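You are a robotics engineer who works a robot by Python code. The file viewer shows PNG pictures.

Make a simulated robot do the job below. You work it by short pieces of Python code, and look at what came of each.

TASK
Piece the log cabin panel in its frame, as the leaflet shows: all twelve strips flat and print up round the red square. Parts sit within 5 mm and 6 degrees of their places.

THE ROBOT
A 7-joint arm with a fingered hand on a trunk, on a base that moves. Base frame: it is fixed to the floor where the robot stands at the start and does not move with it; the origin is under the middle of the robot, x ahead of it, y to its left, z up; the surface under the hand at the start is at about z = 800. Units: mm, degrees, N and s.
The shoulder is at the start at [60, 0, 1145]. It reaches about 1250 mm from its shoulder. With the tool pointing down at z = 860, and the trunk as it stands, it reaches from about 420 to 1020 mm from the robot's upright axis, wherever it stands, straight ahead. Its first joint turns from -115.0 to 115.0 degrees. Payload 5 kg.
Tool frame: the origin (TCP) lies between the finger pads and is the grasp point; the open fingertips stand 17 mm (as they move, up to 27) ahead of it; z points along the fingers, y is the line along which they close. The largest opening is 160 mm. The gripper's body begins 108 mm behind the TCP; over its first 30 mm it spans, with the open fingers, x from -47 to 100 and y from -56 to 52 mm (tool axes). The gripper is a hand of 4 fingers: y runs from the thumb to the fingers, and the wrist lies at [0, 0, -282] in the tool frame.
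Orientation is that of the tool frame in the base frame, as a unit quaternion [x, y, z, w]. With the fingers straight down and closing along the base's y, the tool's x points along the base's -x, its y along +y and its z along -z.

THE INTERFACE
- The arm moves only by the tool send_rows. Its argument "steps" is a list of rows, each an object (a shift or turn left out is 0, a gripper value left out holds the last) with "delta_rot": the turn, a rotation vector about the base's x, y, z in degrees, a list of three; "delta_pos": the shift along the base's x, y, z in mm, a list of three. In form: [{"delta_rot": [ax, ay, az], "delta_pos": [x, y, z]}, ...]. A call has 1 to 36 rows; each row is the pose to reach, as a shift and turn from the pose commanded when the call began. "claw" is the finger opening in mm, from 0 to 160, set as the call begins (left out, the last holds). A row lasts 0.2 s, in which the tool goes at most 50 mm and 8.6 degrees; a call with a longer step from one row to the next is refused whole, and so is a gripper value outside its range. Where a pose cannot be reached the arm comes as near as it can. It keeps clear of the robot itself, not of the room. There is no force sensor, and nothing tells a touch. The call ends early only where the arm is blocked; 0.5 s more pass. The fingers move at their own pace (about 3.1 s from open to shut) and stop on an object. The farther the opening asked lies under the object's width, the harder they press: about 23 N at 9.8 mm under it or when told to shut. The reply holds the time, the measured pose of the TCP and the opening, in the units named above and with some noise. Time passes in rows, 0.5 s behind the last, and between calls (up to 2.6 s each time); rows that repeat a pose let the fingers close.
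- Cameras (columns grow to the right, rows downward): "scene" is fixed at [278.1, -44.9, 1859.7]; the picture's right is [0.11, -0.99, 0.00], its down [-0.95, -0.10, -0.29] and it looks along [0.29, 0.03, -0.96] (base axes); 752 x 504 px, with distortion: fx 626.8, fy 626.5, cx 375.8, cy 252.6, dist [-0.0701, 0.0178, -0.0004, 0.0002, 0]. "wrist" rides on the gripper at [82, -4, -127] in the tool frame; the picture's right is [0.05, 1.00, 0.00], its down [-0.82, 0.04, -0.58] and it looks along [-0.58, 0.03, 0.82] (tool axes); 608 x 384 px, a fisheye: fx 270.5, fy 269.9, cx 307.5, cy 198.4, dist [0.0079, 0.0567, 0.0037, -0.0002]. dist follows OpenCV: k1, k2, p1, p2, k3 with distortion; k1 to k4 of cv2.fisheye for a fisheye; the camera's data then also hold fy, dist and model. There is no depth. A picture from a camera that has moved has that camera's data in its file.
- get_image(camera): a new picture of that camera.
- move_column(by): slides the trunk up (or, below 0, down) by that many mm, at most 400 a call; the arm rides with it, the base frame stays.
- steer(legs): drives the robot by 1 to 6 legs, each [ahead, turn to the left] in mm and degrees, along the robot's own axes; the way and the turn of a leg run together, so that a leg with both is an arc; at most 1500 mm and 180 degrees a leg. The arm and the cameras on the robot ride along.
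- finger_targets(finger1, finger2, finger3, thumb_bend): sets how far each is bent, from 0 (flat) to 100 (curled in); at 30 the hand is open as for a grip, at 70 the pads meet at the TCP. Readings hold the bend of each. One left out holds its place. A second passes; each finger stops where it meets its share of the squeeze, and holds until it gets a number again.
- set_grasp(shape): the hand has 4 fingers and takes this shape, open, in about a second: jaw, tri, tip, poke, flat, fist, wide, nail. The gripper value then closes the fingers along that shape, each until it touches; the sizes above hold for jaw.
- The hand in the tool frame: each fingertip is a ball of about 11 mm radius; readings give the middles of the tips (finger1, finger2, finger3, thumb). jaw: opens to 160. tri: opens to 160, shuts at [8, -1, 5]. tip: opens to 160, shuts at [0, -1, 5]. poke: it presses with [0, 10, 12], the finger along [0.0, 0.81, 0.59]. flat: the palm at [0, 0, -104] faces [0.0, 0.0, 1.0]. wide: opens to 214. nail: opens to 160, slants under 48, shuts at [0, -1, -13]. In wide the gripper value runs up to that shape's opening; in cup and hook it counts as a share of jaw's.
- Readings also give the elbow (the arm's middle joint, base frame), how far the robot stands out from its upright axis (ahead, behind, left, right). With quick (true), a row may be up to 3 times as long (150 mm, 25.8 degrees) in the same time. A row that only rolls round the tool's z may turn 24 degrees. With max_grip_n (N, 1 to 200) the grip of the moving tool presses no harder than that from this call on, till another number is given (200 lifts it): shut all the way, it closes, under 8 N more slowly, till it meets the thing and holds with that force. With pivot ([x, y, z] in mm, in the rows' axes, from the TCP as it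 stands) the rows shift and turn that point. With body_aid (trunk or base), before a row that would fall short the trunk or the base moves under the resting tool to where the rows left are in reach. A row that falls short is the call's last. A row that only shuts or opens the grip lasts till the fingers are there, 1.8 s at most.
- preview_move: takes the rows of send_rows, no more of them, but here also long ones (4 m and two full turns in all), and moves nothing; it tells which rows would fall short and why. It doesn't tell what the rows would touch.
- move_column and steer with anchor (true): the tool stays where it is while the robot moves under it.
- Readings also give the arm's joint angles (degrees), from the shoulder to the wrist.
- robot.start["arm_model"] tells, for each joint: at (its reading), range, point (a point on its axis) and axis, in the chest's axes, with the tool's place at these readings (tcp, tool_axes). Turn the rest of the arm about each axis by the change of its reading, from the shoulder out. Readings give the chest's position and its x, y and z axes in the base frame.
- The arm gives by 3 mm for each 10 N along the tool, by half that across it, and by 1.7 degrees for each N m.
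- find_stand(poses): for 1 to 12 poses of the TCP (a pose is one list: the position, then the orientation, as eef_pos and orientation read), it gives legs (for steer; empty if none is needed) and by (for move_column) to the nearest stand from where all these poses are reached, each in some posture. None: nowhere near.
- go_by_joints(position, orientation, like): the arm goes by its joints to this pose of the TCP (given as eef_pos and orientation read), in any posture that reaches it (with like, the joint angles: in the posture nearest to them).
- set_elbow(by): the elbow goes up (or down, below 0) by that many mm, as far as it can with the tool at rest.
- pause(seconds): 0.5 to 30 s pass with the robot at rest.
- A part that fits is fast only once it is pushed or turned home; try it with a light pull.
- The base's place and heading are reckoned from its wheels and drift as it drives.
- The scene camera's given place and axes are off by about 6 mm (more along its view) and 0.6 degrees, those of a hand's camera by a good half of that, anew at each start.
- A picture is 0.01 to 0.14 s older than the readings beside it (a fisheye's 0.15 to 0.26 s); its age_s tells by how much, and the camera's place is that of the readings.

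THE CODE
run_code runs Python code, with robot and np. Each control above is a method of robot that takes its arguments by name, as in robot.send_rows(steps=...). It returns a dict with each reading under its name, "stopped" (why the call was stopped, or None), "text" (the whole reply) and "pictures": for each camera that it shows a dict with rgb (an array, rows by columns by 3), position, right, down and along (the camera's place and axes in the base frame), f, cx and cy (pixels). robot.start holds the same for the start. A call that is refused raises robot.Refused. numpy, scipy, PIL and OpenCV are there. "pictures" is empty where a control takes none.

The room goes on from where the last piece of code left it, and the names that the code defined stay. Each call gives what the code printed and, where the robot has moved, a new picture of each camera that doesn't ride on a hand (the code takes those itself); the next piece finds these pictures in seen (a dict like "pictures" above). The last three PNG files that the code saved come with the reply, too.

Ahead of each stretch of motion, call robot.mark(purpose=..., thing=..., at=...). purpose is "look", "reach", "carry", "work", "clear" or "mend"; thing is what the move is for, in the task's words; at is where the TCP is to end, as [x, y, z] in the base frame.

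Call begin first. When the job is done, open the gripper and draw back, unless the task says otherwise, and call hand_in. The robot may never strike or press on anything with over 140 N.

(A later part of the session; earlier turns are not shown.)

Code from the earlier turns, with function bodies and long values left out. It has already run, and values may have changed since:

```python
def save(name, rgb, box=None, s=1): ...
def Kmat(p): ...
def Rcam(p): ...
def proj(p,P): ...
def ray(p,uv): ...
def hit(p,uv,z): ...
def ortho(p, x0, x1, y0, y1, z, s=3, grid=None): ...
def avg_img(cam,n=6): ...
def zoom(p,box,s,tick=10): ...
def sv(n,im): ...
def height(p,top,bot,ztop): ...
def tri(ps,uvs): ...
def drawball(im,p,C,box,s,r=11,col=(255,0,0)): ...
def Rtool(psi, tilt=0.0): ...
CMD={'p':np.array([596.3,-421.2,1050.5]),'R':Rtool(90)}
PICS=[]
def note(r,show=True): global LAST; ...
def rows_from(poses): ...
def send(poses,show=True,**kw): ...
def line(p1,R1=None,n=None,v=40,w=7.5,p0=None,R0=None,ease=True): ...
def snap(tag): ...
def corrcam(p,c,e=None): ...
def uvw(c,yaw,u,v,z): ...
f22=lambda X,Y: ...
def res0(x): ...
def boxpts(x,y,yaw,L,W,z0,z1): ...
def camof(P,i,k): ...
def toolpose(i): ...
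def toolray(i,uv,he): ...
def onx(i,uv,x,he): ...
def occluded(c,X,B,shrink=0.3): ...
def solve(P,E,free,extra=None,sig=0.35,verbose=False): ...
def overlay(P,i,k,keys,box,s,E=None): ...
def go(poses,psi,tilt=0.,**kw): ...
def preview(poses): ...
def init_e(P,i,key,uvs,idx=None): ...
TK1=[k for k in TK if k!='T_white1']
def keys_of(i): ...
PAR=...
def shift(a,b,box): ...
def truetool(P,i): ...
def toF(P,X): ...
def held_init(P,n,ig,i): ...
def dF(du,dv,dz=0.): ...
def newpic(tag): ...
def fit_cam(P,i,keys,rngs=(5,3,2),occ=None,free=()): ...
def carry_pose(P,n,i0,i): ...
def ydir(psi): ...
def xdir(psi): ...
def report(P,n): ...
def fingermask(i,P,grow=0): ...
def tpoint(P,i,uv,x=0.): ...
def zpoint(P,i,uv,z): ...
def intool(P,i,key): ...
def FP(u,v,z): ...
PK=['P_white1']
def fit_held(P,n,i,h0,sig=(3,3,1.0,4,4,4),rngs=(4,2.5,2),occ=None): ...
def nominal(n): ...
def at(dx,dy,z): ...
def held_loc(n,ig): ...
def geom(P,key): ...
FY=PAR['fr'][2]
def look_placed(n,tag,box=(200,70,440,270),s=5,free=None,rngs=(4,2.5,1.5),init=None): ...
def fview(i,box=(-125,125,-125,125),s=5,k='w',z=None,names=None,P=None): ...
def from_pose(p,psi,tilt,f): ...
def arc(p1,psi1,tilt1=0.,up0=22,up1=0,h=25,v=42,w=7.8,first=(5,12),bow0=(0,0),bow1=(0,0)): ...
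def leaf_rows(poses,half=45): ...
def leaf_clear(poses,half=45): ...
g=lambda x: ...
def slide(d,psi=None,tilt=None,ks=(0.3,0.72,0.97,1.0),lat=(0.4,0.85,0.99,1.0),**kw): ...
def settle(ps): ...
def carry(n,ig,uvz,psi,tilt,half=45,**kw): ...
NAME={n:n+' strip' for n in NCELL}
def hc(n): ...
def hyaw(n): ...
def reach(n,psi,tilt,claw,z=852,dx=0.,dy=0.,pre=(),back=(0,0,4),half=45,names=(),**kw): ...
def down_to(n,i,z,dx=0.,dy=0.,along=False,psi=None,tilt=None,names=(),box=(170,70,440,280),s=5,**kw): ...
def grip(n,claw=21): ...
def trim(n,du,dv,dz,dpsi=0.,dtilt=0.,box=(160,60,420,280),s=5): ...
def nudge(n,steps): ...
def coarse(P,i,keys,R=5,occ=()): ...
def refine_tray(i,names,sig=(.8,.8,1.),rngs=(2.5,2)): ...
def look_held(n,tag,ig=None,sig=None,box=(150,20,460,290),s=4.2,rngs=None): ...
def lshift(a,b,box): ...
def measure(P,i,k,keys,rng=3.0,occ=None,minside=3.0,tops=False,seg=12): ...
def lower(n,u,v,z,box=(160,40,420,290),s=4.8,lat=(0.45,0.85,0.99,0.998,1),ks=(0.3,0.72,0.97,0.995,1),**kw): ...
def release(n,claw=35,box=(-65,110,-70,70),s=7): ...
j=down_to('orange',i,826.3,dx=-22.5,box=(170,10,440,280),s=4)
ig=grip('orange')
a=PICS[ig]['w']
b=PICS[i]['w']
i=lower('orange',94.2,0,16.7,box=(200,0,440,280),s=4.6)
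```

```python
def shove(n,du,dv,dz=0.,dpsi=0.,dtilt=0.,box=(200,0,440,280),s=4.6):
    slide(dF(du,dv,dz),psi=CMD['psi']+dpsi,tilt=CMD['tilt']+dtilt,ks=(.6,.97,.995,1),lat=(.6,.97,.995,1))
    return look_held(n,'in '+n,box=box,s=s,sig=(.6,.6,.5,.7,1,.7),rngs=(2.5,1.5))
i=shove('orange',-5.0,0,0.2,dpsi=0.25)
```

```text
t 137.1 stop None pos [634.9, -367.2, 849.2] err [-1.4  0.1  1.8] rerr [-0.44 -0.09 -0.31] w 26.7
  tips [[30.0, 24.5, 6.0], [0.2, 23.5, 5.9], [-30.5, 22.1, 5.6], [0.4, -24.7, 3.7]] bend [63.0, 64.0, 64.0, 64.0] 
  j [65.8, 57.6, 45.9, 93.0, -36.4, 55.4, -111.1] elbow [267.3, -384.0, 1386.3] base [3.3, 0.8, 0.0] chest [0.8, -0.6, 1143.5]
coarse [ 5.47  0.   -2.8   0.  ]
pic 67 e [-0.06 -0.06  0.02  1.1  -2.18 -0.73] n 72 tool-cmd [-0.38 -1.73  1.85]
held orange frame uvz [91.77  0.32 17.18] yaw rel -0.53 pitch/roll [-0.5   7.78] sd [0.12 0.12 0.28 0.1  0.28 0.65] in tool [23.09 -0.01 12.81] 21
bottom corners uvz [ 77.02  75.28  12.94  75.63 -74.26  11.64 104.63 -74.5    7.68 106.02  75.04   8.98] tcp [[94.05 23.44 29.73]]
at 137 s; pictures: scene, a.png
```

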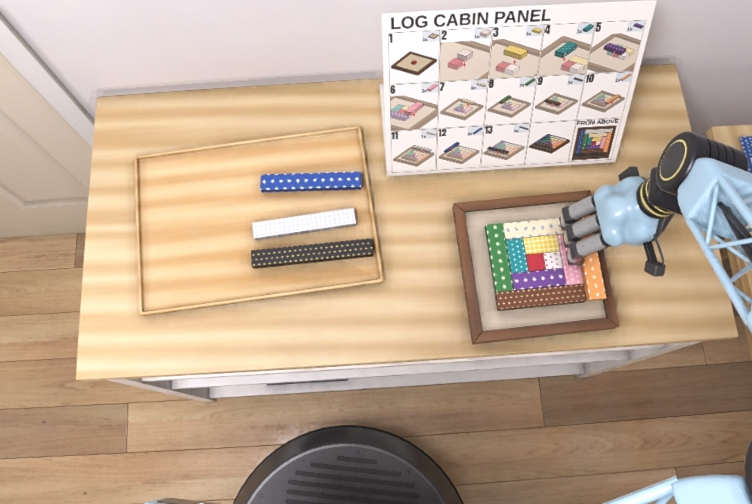

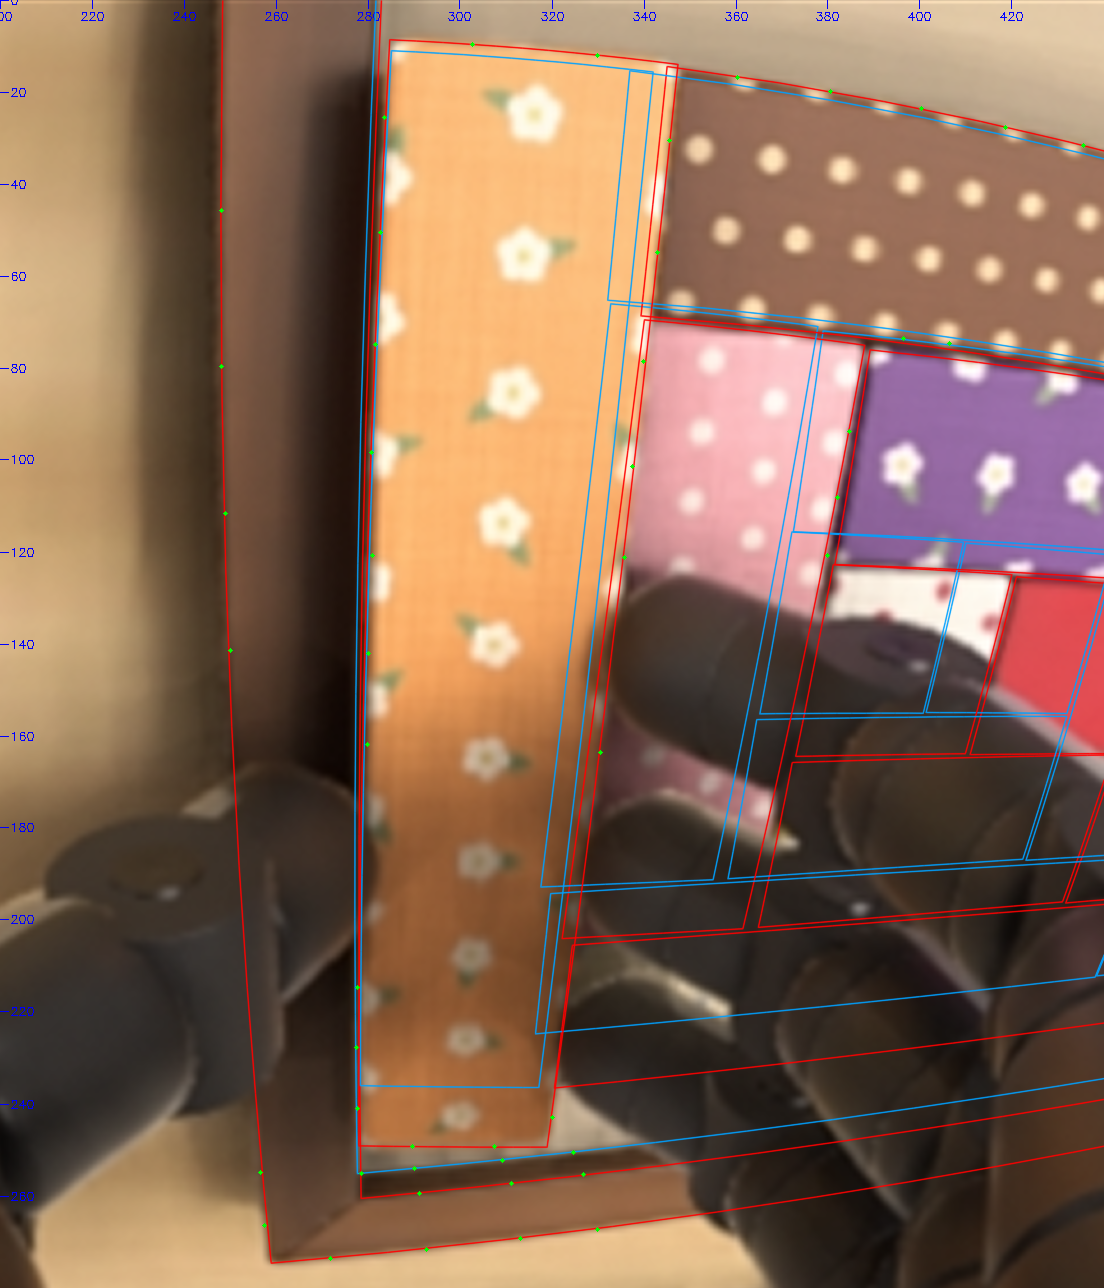

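```python
i=shove('orange',-1.9,-0.2,0.3,dpsi=0.6)
```

```text
t 138.0 stop None pos [635.6, -366.2, 849.9] err [-0.1 -0.7  2.2] rerr [-0.31 -0.17  0.01] w 26.7
  tips [[30.0, 24.5, 6.0], [0.2, 23.5, 5.9], [-30.5, 22.1, 5.6], [0.4, -24.7, 3.7]] bend [63.0, 64.0, 64.0, 64.0] 
  j [65.8, 57.8, 46.0, 92.9, -36.5, 55.7, -111.8] elbow [264.4, -385.4, 1385.0] base [3.3, 0.8, 0.0] chest [0.8, -0.5, 1143.6]
coarse [ 4.98 -0.7  -2.8   2.  ]
pic 68 e [-0.21 -0.08 -0.02  0.21 -1.43  0.27] n 72 tool-cmd [-0.11 -1.09  1.24]
held orange frame uvz [89.53  0.54 16.85] yaw rel 0.46 pitch/roll [-0.58  7.87] sd [0.12 0.12 0.28 0.1  0.29 0.66] in tool [23.04  0.08 12.84] 21
bottom corners uvz [ 73.48  75.24  12.74  74.68 -74.31  11.23 103.67 -74.03   7.22 102.47  75.51   8.73] tcp [[91.58 23.64 29.41]]
at 138 s; pictures: scene, a.png
```

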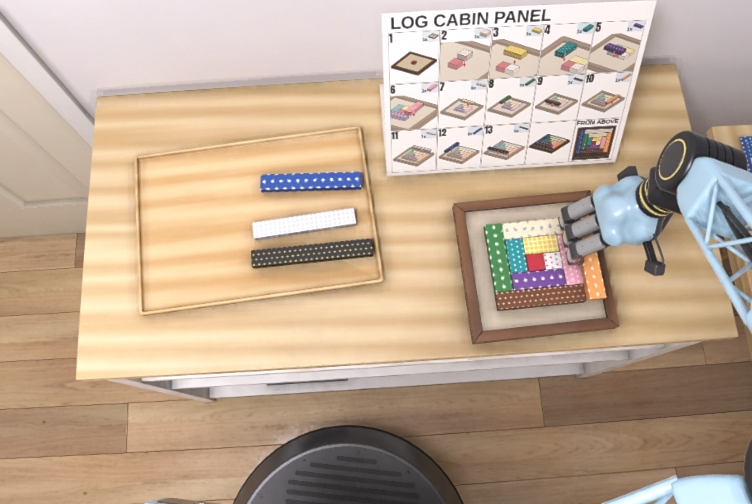

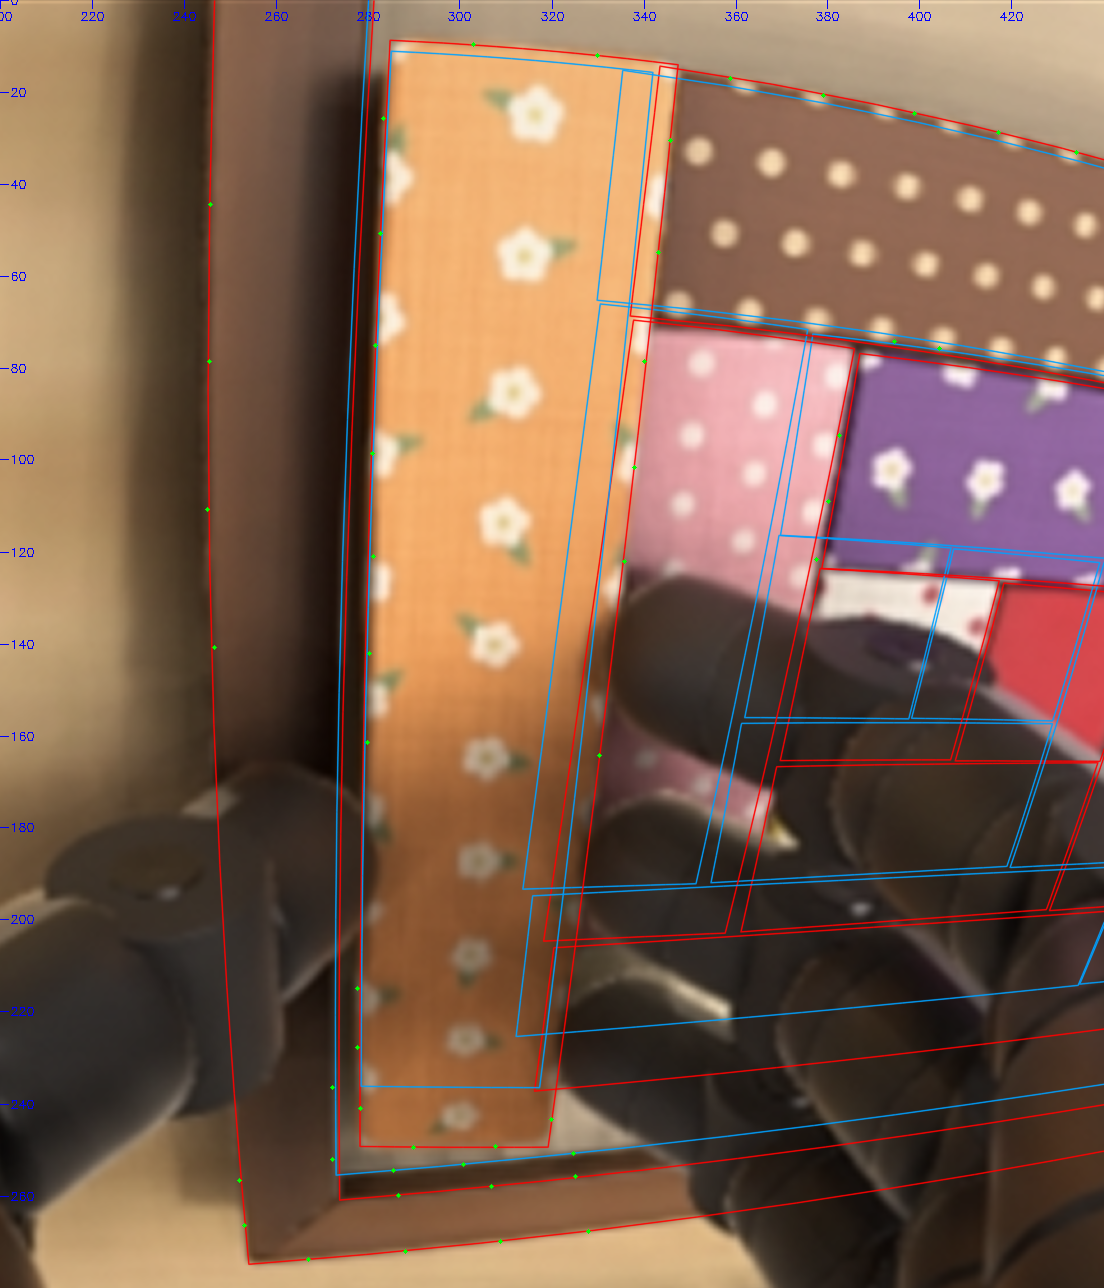

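```python
psi=CMD['psi']-0.3
go([(CMD['p']+dF(0.9,-0.4,0.3),Rtool(psi,CMD['tilt']))],psi,CMD['tilt'])
i=release('orange',box=(-85,130,-90,115),s=6)
```

```text
t 140.9 stop None pos [635.4, -366.1, 848.5] err [-0.1  0.4  0.5] rerr [-0.31 -0.17  0.31] w 26.9
  tips [[30.0, 24.5, 6.0], [0.2, 23.5, 5.9], [-30.5, 22.1, 5.6], [0.4, -24.7, 3.7]] bend [64.0, 64.0, 64.0, 64.0] 
  j [65.9, 57.7, 46.1, 93.0, -36.5, 55.6, -111.8] elbow [264.4, -385.4, 1385.0] base [3.3, 0.8, 0.0] chest [0.9, -0.6, 1143.5]
t 142.3 stop None pos [635.2, -366.0, 849.0] err [-0.3  0.5  1. ] rerr [-0.19 -0.16  0.31] w 34.0
  tips [[29.9, 27.2, 5.6], [0.2, 27.0, 6.5], [-29.8, 27.6, 5.8], [-0.5, -29.7, 4.2]] bend [62.0, 62.0, 62.0, 61.0] 
  j [65.9, 57.7, 46.1, 93.0, -36.5, 55.7, -111.9] elbow [267.5, -386.7, 1385.6] base [3.3, 0.8, 0.0] chest [0.8, -0.5, 1143.6]
pic 69 e [-0.26 -0.16 -0.14  0.25 -0.46 -0.68] n 71 tool-cmd [-0.45 -0.03  1.01]
at 142 s; pictures: scene, c.png
```

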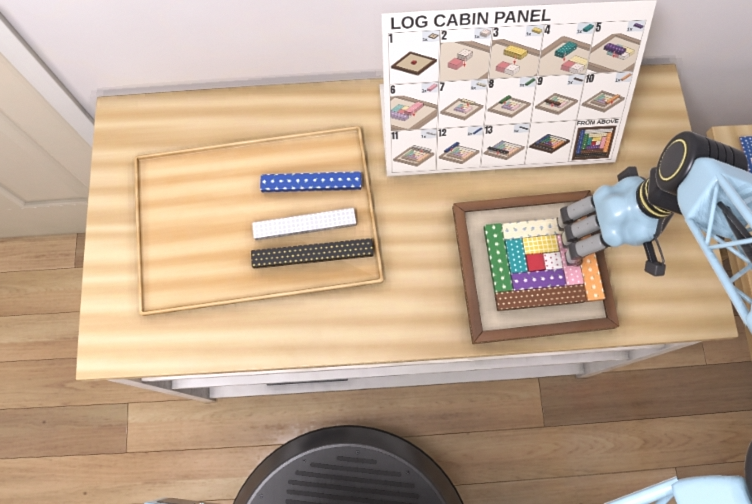

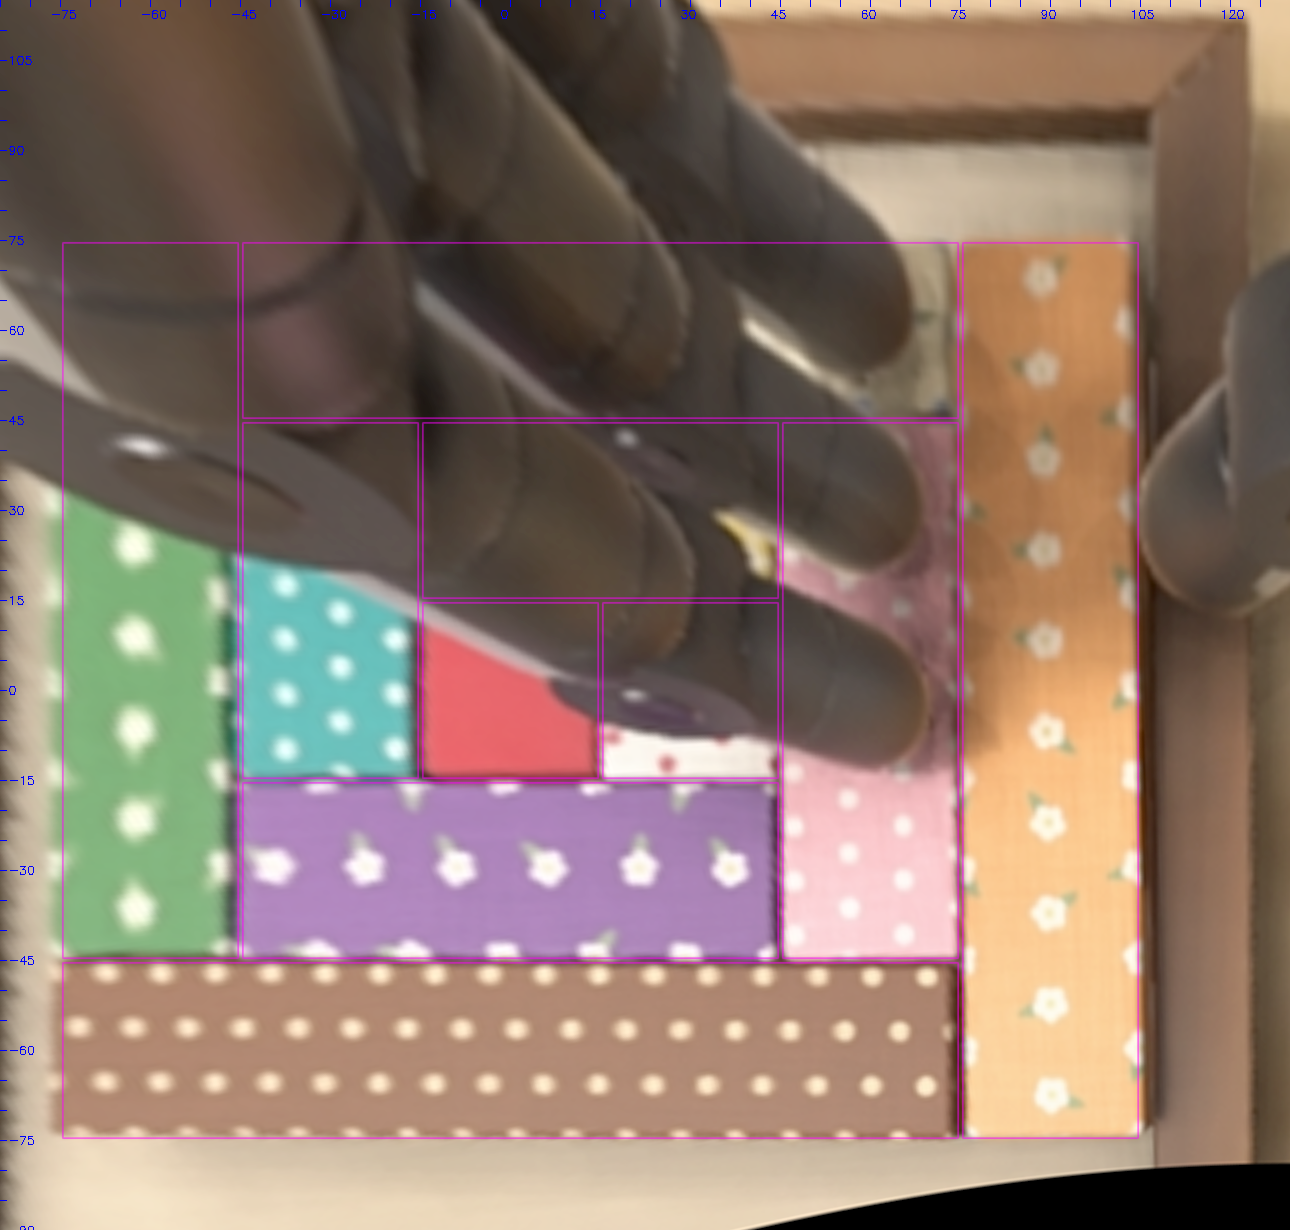

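```python
PAR['P_orange']=np.r_[FP(89.4,0.5,0)[:2],FY+0.7]
i=reach('white6',PAR['T_white6'][2]-90,-1,None,dx=-4,back=dF(1,0,5),names=['blue','black'],bow0=(-40,40),bow1=(-20,0))
def panel_from_scene(j,names=None,s=5):
    c0=PAR['sc'].copy()
    for rng in(2,1.5):
        Es=measure(PAR,j,'s',['fin','fout'],rng,occ=PK); Q,_=solve(PAR,Es,['sc']); PAR['sc']=Q['sc']
    im=fview(j,(-130,130,-130,130),s,k='s'); return im
sv('a.png',fview(i,(-130,130,-130,130),4.5,k='s'))
```

```text
leaf 84 rows 16
t 146.2 stop None pos [627.8, 116.4, 853.9] err [0.  1.2 1.9] rerr [-0.27 -0.18 -0.01] w 35.5
  tips [[29.9, 27.2, 5.6], [0.4, 28.0, 6.8], [-29.6, 28.3, 6.8], [0.0, -30.5, 4.1]] bend [62.0, 61.0, 61.0, 61.0] 
  j [3.9, 37.1, 18.9, 117.3, -24.7, 28.1, 18.4] elbow [397.7, -6.5, 1519.3] base [3.3, 0.8, 0.0] chest [0.9, -0.4, 1143.6]
coarse [ 5.8 -0.8 -0.1 -2. ]
pic 70 e [ 0.01 -0.09 -0.18 -0.73 -0.14 -2.59] n 67 tool-cmd [-0.7   1.12  0.41]
pic 70 e [-0.1  -0.09  0.   -0.07 -0.15 -1.98] n 70 tool-cmd [-0.31  1.25  0.87]
T_white6 [627.2  119.15 104.87] [627.6  119.31 104.6 ] in tool [ 92.65 -13.69 -86.97 -14.94 -87.17  14.32  92.45  15.57]
T_blue [707.42 118.5   97.83] [707.37 119.02  97.09] in tool [  72.79   75.15 -105.13   50.44 -109.15   79.43   68.76  104.14]
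T_black [575.76  98.17 102.16] [575.83  98.45 102.02] in tool [ 101.45  -64.24 -107.96  -75.14 -109.48  -45.91   99.93  -35.01]
at 146 s; pictures: scene, c.png, a.png
```

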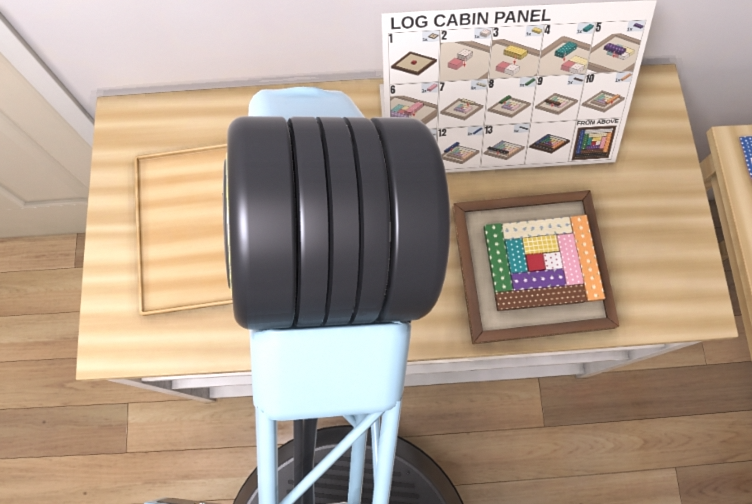

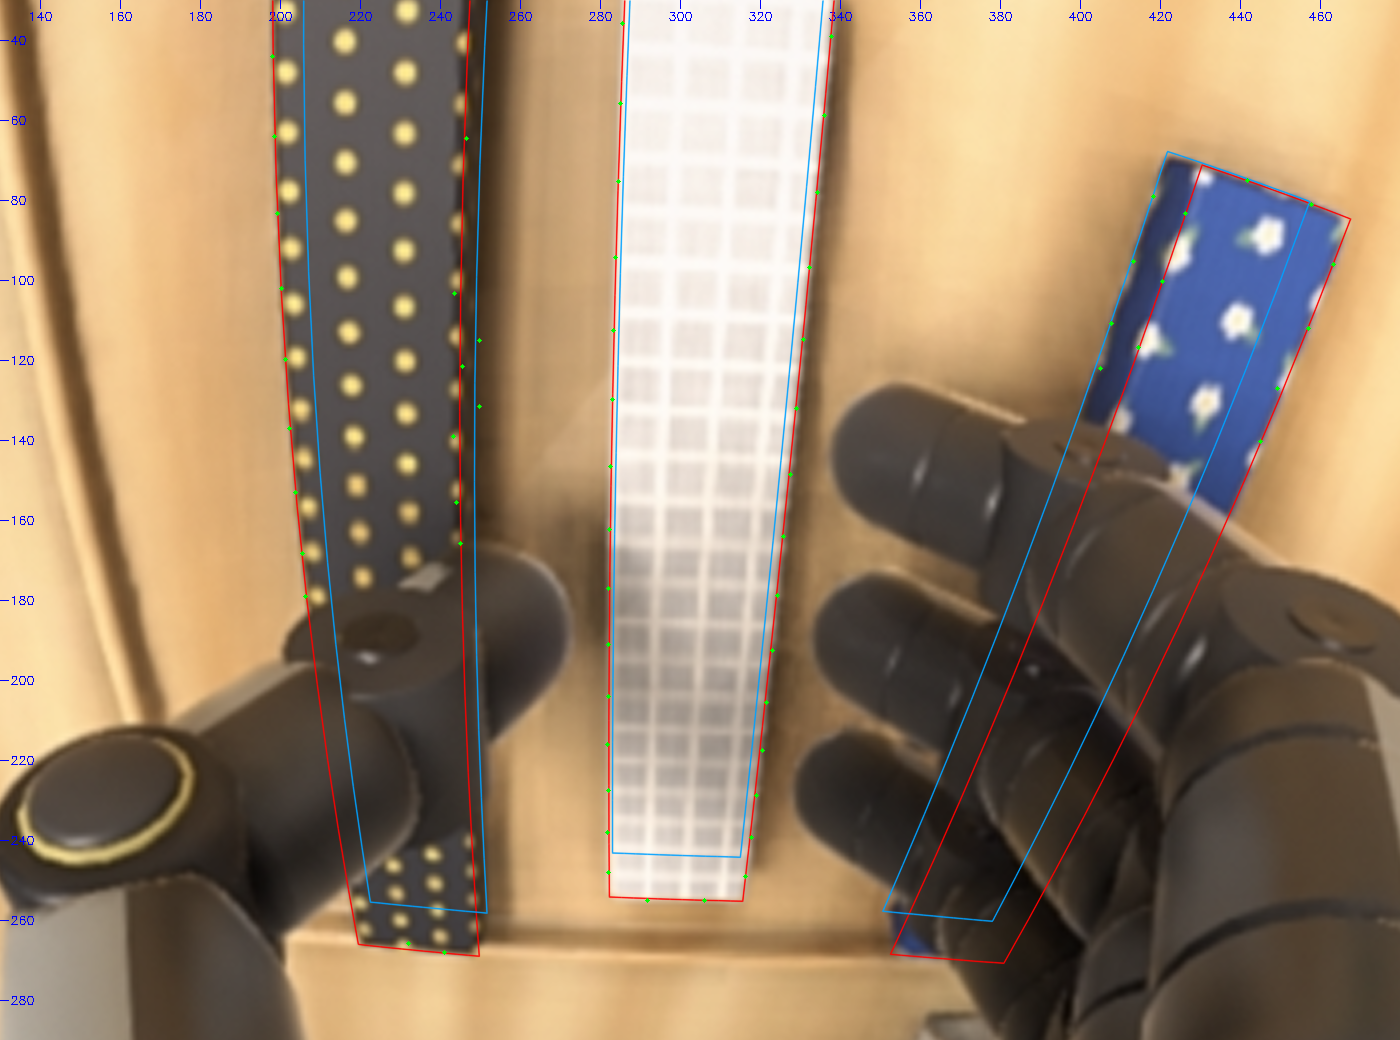

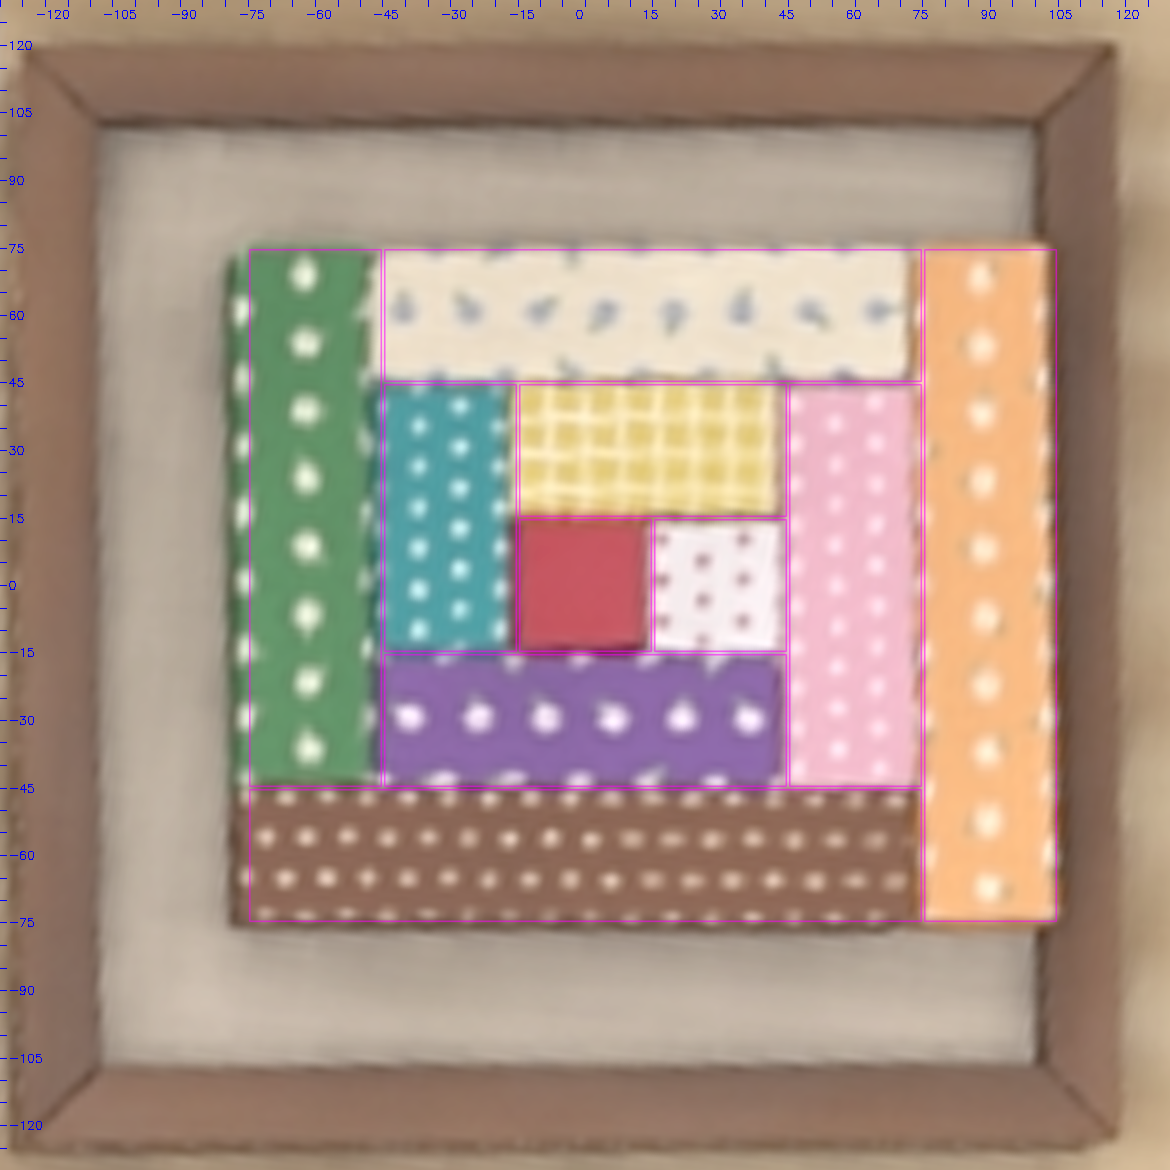

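```python
A=g(PICS[0]['s']['rgb']); B=g(PICS[i]['s']['rgb'])
for bx in ((445,192,475,222),(575,182,602,207),(462,322,492,350),(598,310,626,336),(520,250,548,274)): print(shift(A,B,bx))
for n,(u,v,a) in {'cream':(12.9,60.3,90),'green':(-61.7,15,.4),'teal':(-31,14.8,.3),'yellow':(14.2,29.9,90.3),'white1':(29.3,0,0),'pink':(59,0,.4),'purple':(-1,-29.8,90.2),'brown':(-1.2,-59.9,89.7)}.items(): PAR['P_'+n]=np.r_[FP(u,v,0)[:2],FY+a]
j=down_to('white6',i,825.8,dx=-4,dy=2.0,box=(170,0,440,290),s=4)
assert truetool(PAR,j)[0][2]<830
ig=grip('white6')
sv('b.png',overlay(PAR,ig,'w',TK1+['T_white6'],(170,0,440,290),4))
```

```text
[ 4.02 -1.94]
[-0.99 -0.29]
[ 0.17 -0.25]
[-0.65 -0.19]
[-0.41 -0.12]
t 147.6 stop None pos [629.0, 115.7, 827.0] err [-1.1  0.9  1.2] rerr [-0.2  -0.09 -0.16] w 35.5
  tips [[29.9, 27.2, 5.6], [0.4, 28.0, 6.8], [-29.6, 28.3, 6.8], [0.3, -30.4, 4.0]] bend [62.0, 61.0, 61.0, 61.0] 
  j [2.3, 39.7, 16.9, 116.9, -25.7, 25.7, 19.7] elbow [409.8, -3.5, 1503.6] base [3.3, 0.8, 0.0] chest [0.9, -0.3, 1143.6]
coarse [ 5.15 -0.8   0.6  -2.  ]
pic 71 e [-0.04  0.08  0.   -0.78  0.26 -1.35] n 68 tool-cmd [-1.26  0.99  0.3 ]
pic 71 e [-0.01 -0.11  0.04 -0.05  0.36 -1.29] n 65 tool-cmd [-1.    1.02  0.3 ]
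T_white6 [627.6  119.31 104.6 ] [627.83 119.38 104.51] in tool [ 93.61 -15.23 -86.01 -14.95 -85.96  14.32  93.66  14.04]
true [629.13 115.79 826.1 ] top z in tool [5.28 5.96 6.43 5.75]
t 148.7 stop None pos [629.0, 115.8, 826.9] err [-1.1  1.   1.1] rerr [-0.2  -0.09 -0.16] w 27.0
  tips [[30.3, 24.8, 5.5], [-0.5, 23.6, 5.9], [-30.8, 23.6, 6.0], [-0.2, -24.9, 4.1]] bend [63.0, 63.0, 64.0, 63.0] 
  j [2.3, 39.8, 16.9, 116.9, -25.7, 25.6, 19.7] elbow [409.8, -3.5, 1503.6] base [3.3, 0.8, 0.0] chest [0.9, -0.3, 1143.6]
pic 72 e [-0.1  -0.08 -0.01  0.02  0.18 -1.58] n 58 tool-cmd [-0.84  1.1  -0.21]
gripped, in tool [ 93.77 -13.34   4.93 -85.85 -15.15   5.3  -86.14  14.12   5.8   93.48  15.93   5.43]
at 149 s; pictures: scene, c.png, b.png
```

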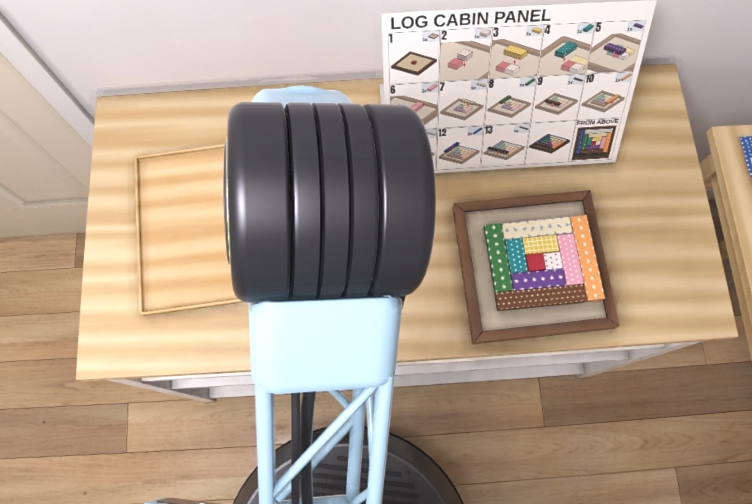

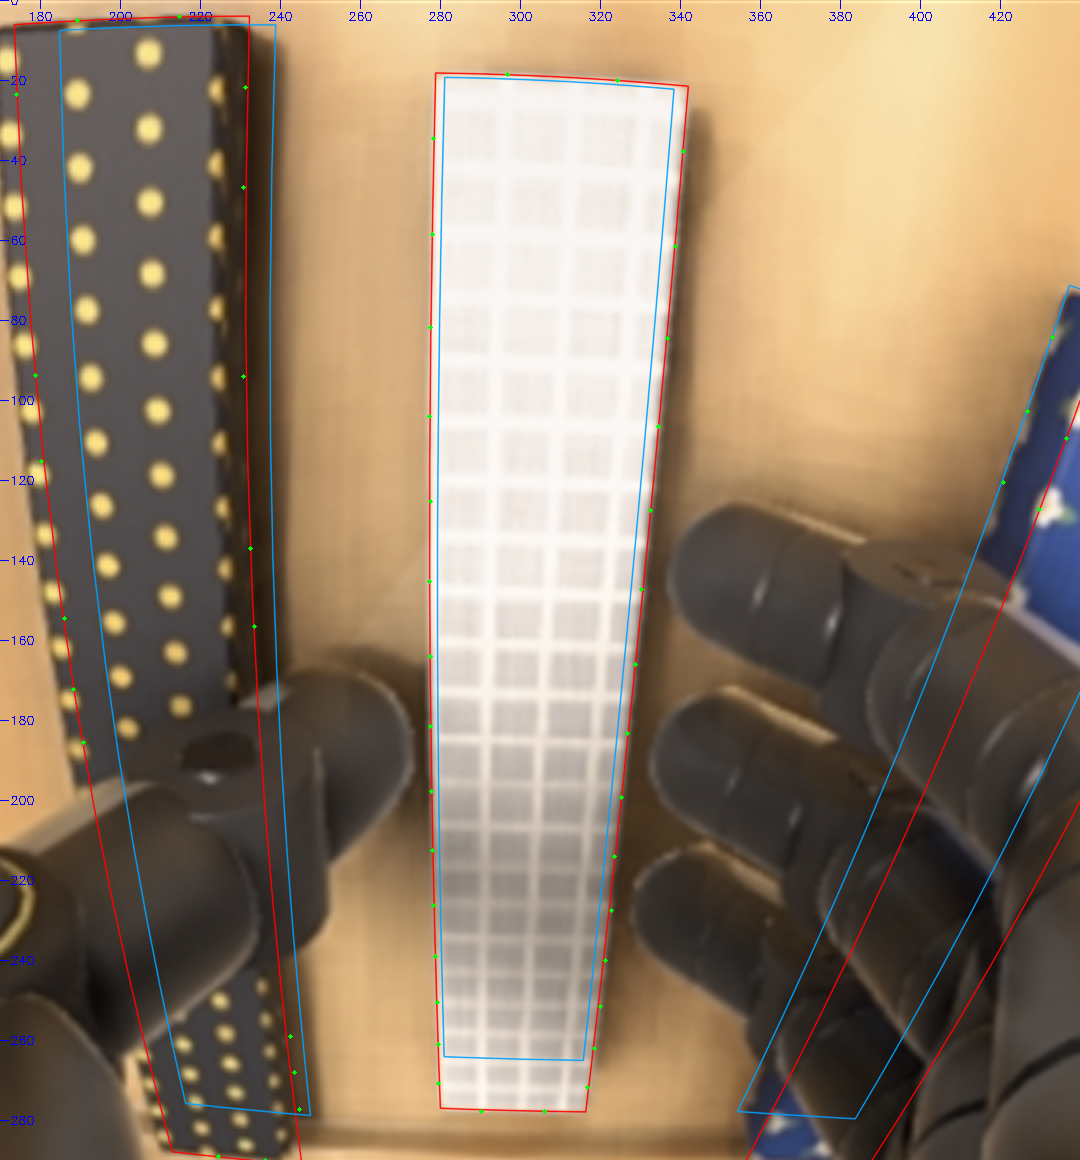

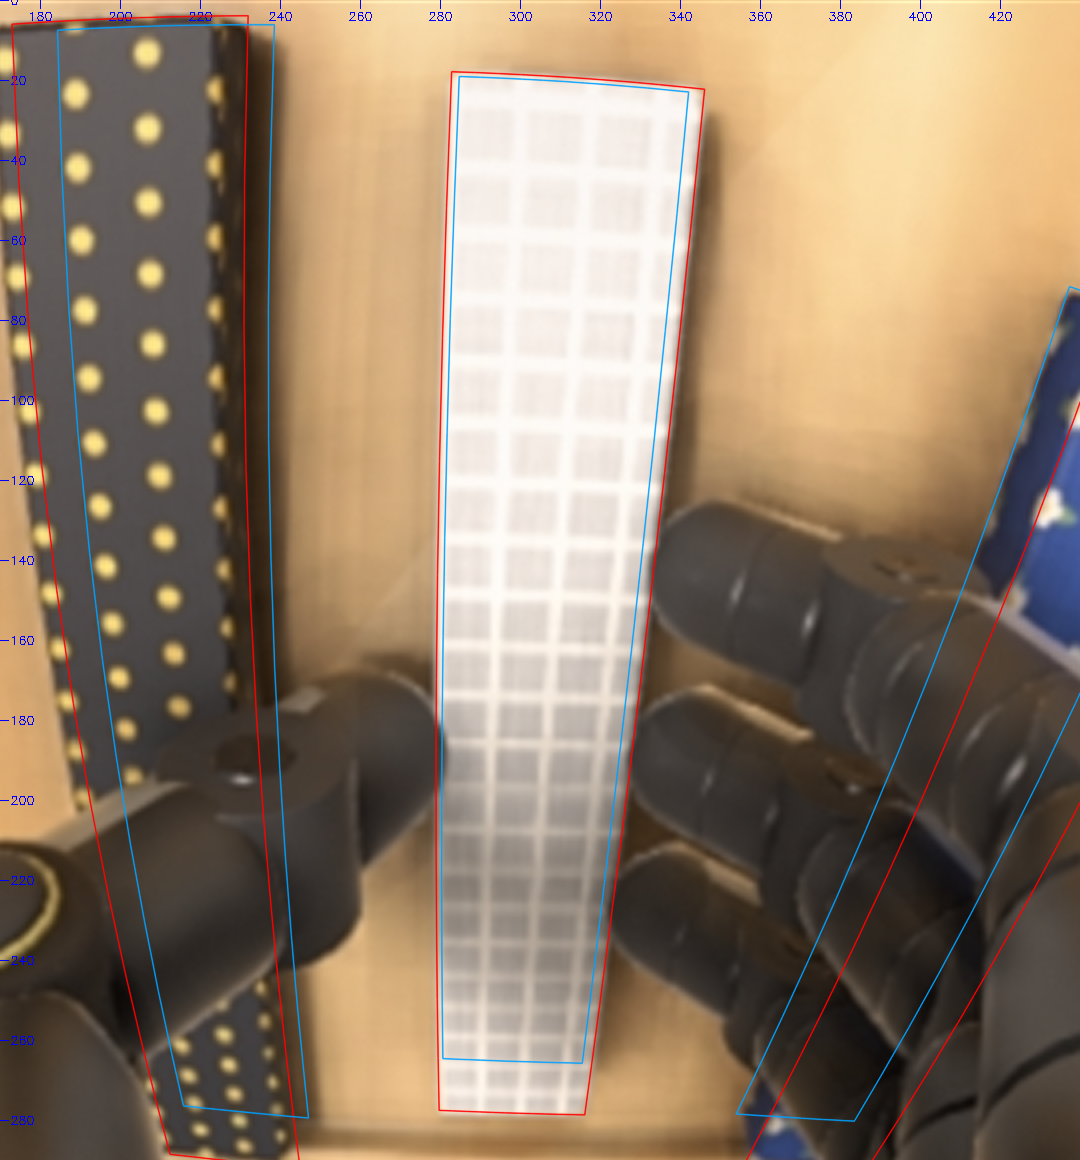

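```python
PAR['T_black'][:2]-=3.3*ydir(12)[:2]
carry('white6',ig,(14,93,29),FY,7,h=22,bow1=(-25,0))
i=look_held('white6','hover place white6',ig,sig=(1,1,.6,1.5,2,.8),box=(120,0,460,300))
```

```text
loc [ 3.83  0.27 12.3 ] dyaw -0.59 leaf 51 rows 16
t 152.3 stop None pos [690.3, -279.2, 859.6] err [ 0.6  0.8 -0.2] rerr [-0.02 -0.32  0.03] w 26.5
  tips [[30.3, 24.8, 5.5], [-0.5, 23.6, 5.9], [-30.8, 23.6, 6.0], [-0.2, -24.9, 4.1]] bend [63.0, 64.0, 64.0, 63.0] 
  j [35.1, 46.8, 18.2, 94.5, -23.1, 48.2, -17.4] elbow [390.7, -215.3, 1456.1] base [3.3, 0.8, 0.0] chest [1.9, -0.2, 1143.2]
coarse [ 5.28 -1.4  -0.7  -2.  ]
pic 73 e [-0.11 -0.18  0.04  0.66 -0.62 -1.05] n 98 tool-cmd [ 0.22 -0.07 -0.43]
held white6 frame uvz [14.04 92.95 28.22] yaw rel -0.19 pitch/roll [-0.08  8.04] sd [0.09 0.11 0.28 0.06 0.23 0.76] in tool [ 3.9  -0.06 11.69] 29
bottom corners uvz [-75.83  77.79  23.53 103.79  77.19  23.27 103.88 106.17  19.18 -75.74 106.77  19.44] tcp [[17.93 94.47 39.81]]
at 152 s; pictures: scene, a.png
```

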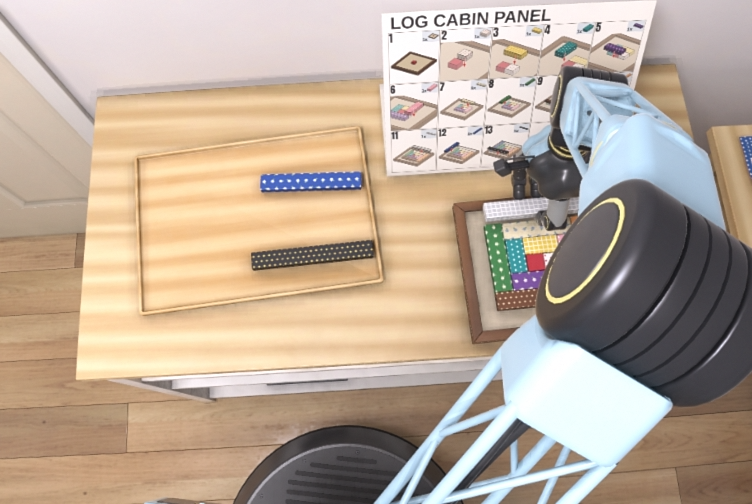

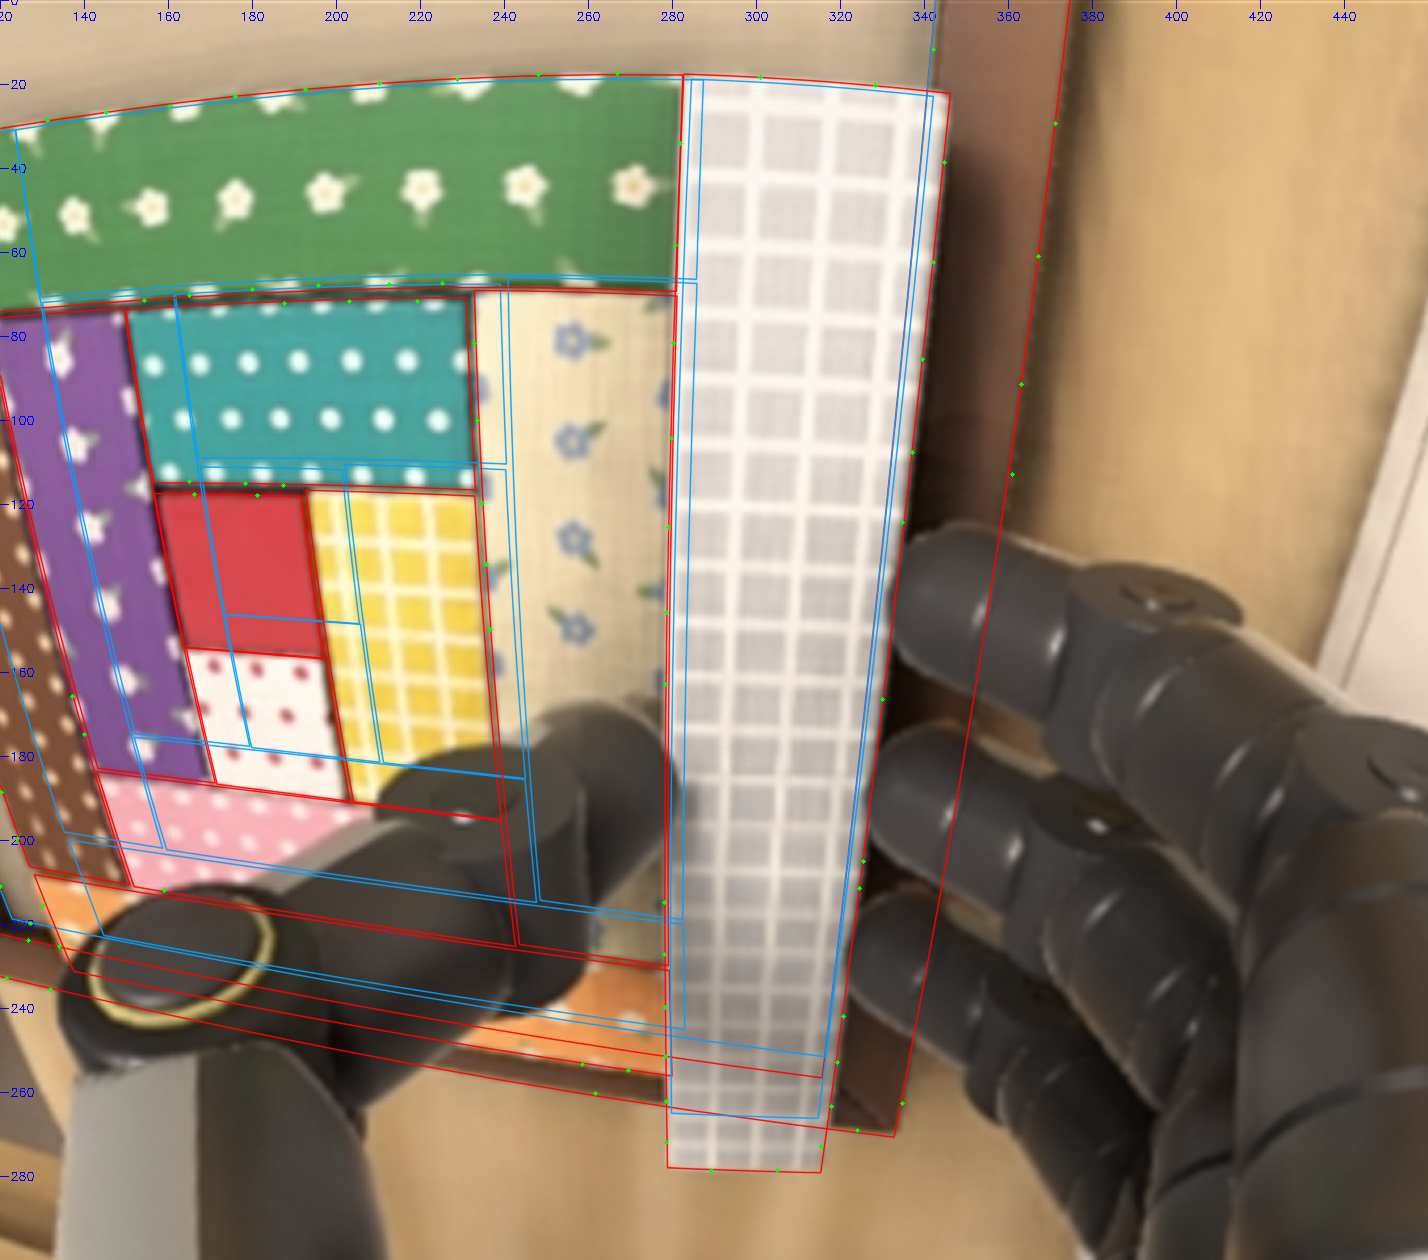

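```python
i=lower('white6',14.0,92.7,17.0,box=(200,0,400,300),s=4.4)
```

```text
t 153.3 stop None pos [691.1, -280.3, 849.3] err [1.2 0.3 1.5] rerr [-0.1   0.32 -0.33] w 26.5
  tips [[30.3, 24.8, 5.5], [-0.5, 23.6, 5.9], [-30.8, 23.6, 6.0], [-0.2, -24.9, 4.1]] bend [63.0, 64.0, 64.0, 63.0] 
  j [34.6, 47.9, 17.6, 94.0, -23.4, 48.1, -17.2] elbow [396.5, -214.4, 1448.8] base [3.3, 0.8, 0.0] chest [1.8, -0.4, 1143.2]
coarse [5.38 0.7  0.7  0.  ]
pic 74 e [ 0.05 -0.07  0.07  0.94  0.37 -0.51] n 111 tool-cmd [0.09 0.11 0.54]
held white6 frame uvz [14.48 92.9  17.66] yaw rel -0.27 pitch/roll [-0.22  8.58] sd [0.09 0.11 0.26 0.06 0.22 0.67] in tool [ 3.9  -0.07 11.21] 29
bottom corners uvz [-75.42  77.81  13.33 104.2   76.97  12.65 104.32 105.91   8.28 -75.3  106.76   8.96] tcp [[18.36 94.45 28.77]]
at 153 s; pictures: scene, a.png
```

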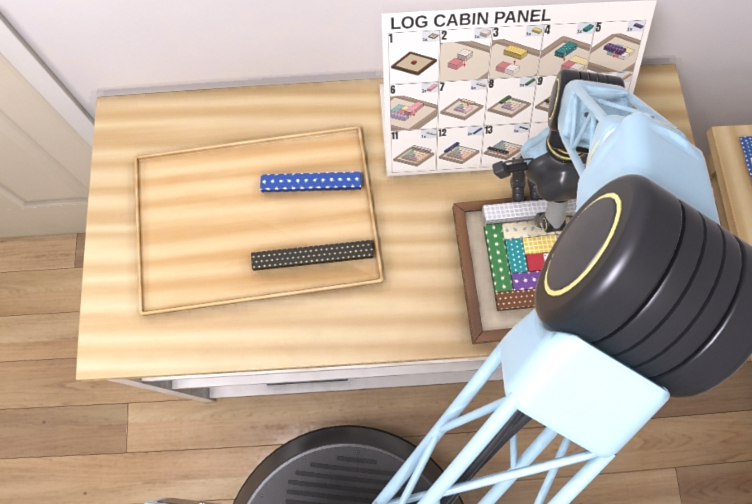

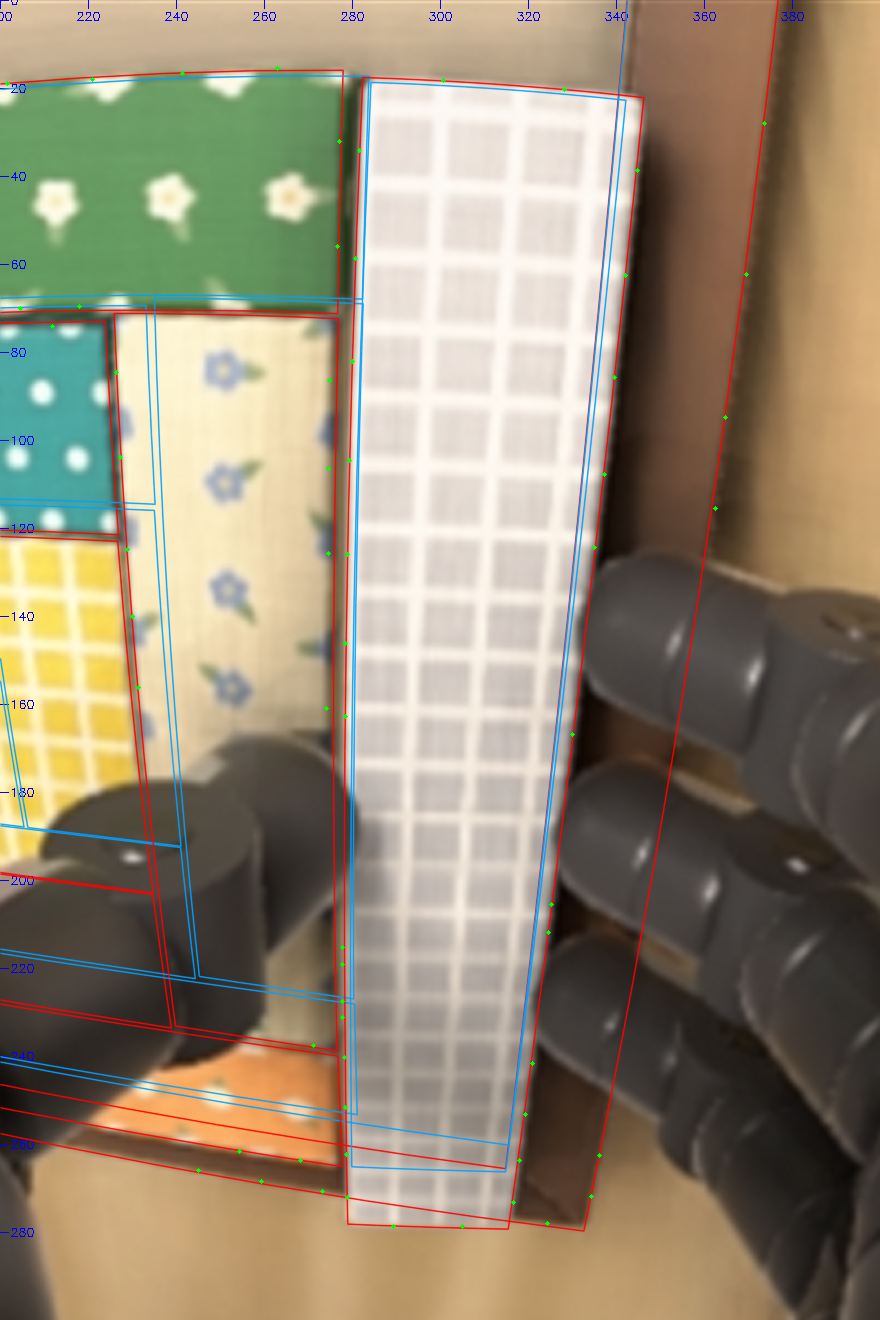

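```python
robot.mark(purpose='carry',thing=NAME['white6'],at=[float(x) for x in CMD['p']+dF(-0.3,-1.9,0)])
i=shove('white6',-0.3,-1.9,0.,0.15,box=(130,0,480,280),s=4)
print(hc('white6'),hyaw('white6'))
```

```text
t 154.6 stop None pos [687.2, -279.0, 847.5] err [-0.8  1.7 -0.3] rerr [-0.19 -0.    0.19] w 26.9
  tips [[30.3, 24.8, 5.5], [-0.5, 23.6, 5.9], [-30.8, 23.6, 6.0], [0.0, -25.4, 3.3]] bend [63.0, 63.0, 64.0, 63.0] 
  j [34.8, 47.6, 17.7, 94.7, -23.5, 47.4, -17.5] elbow [393.8, -212.8, 1451.2] base [3.3, 0.8, 0.0] chest [1.9, -0.3, 1143.2]
coarse [ 5.25  0.   -0.7  -2.  ]
pic 75 e [ 0.07 -0.19  0.06  1.45 -0.8  -1.64] n 96 tool-cmd [-0.39  0.26  0.46]
held white6 frame uvz [13.95 90.93 17.39] yaw rel 0.05 pitch/roll [0.06 8.43] sd [0.08 0.11 0.26 0.05 0.21 0.67] in tool [ 3.91  0.31 11.34] 29
bottom corners uvz [-75.85  75.36  12.58 103.78  75.52  12.77 103.76 104.47   8.48 -75.87 104.31   8.29] tcp [[17.81 92.11 28.69]]
[13.95 90.93 17.39] 0.05147955506981816
at 155 s; pictures: scene, a.png
```

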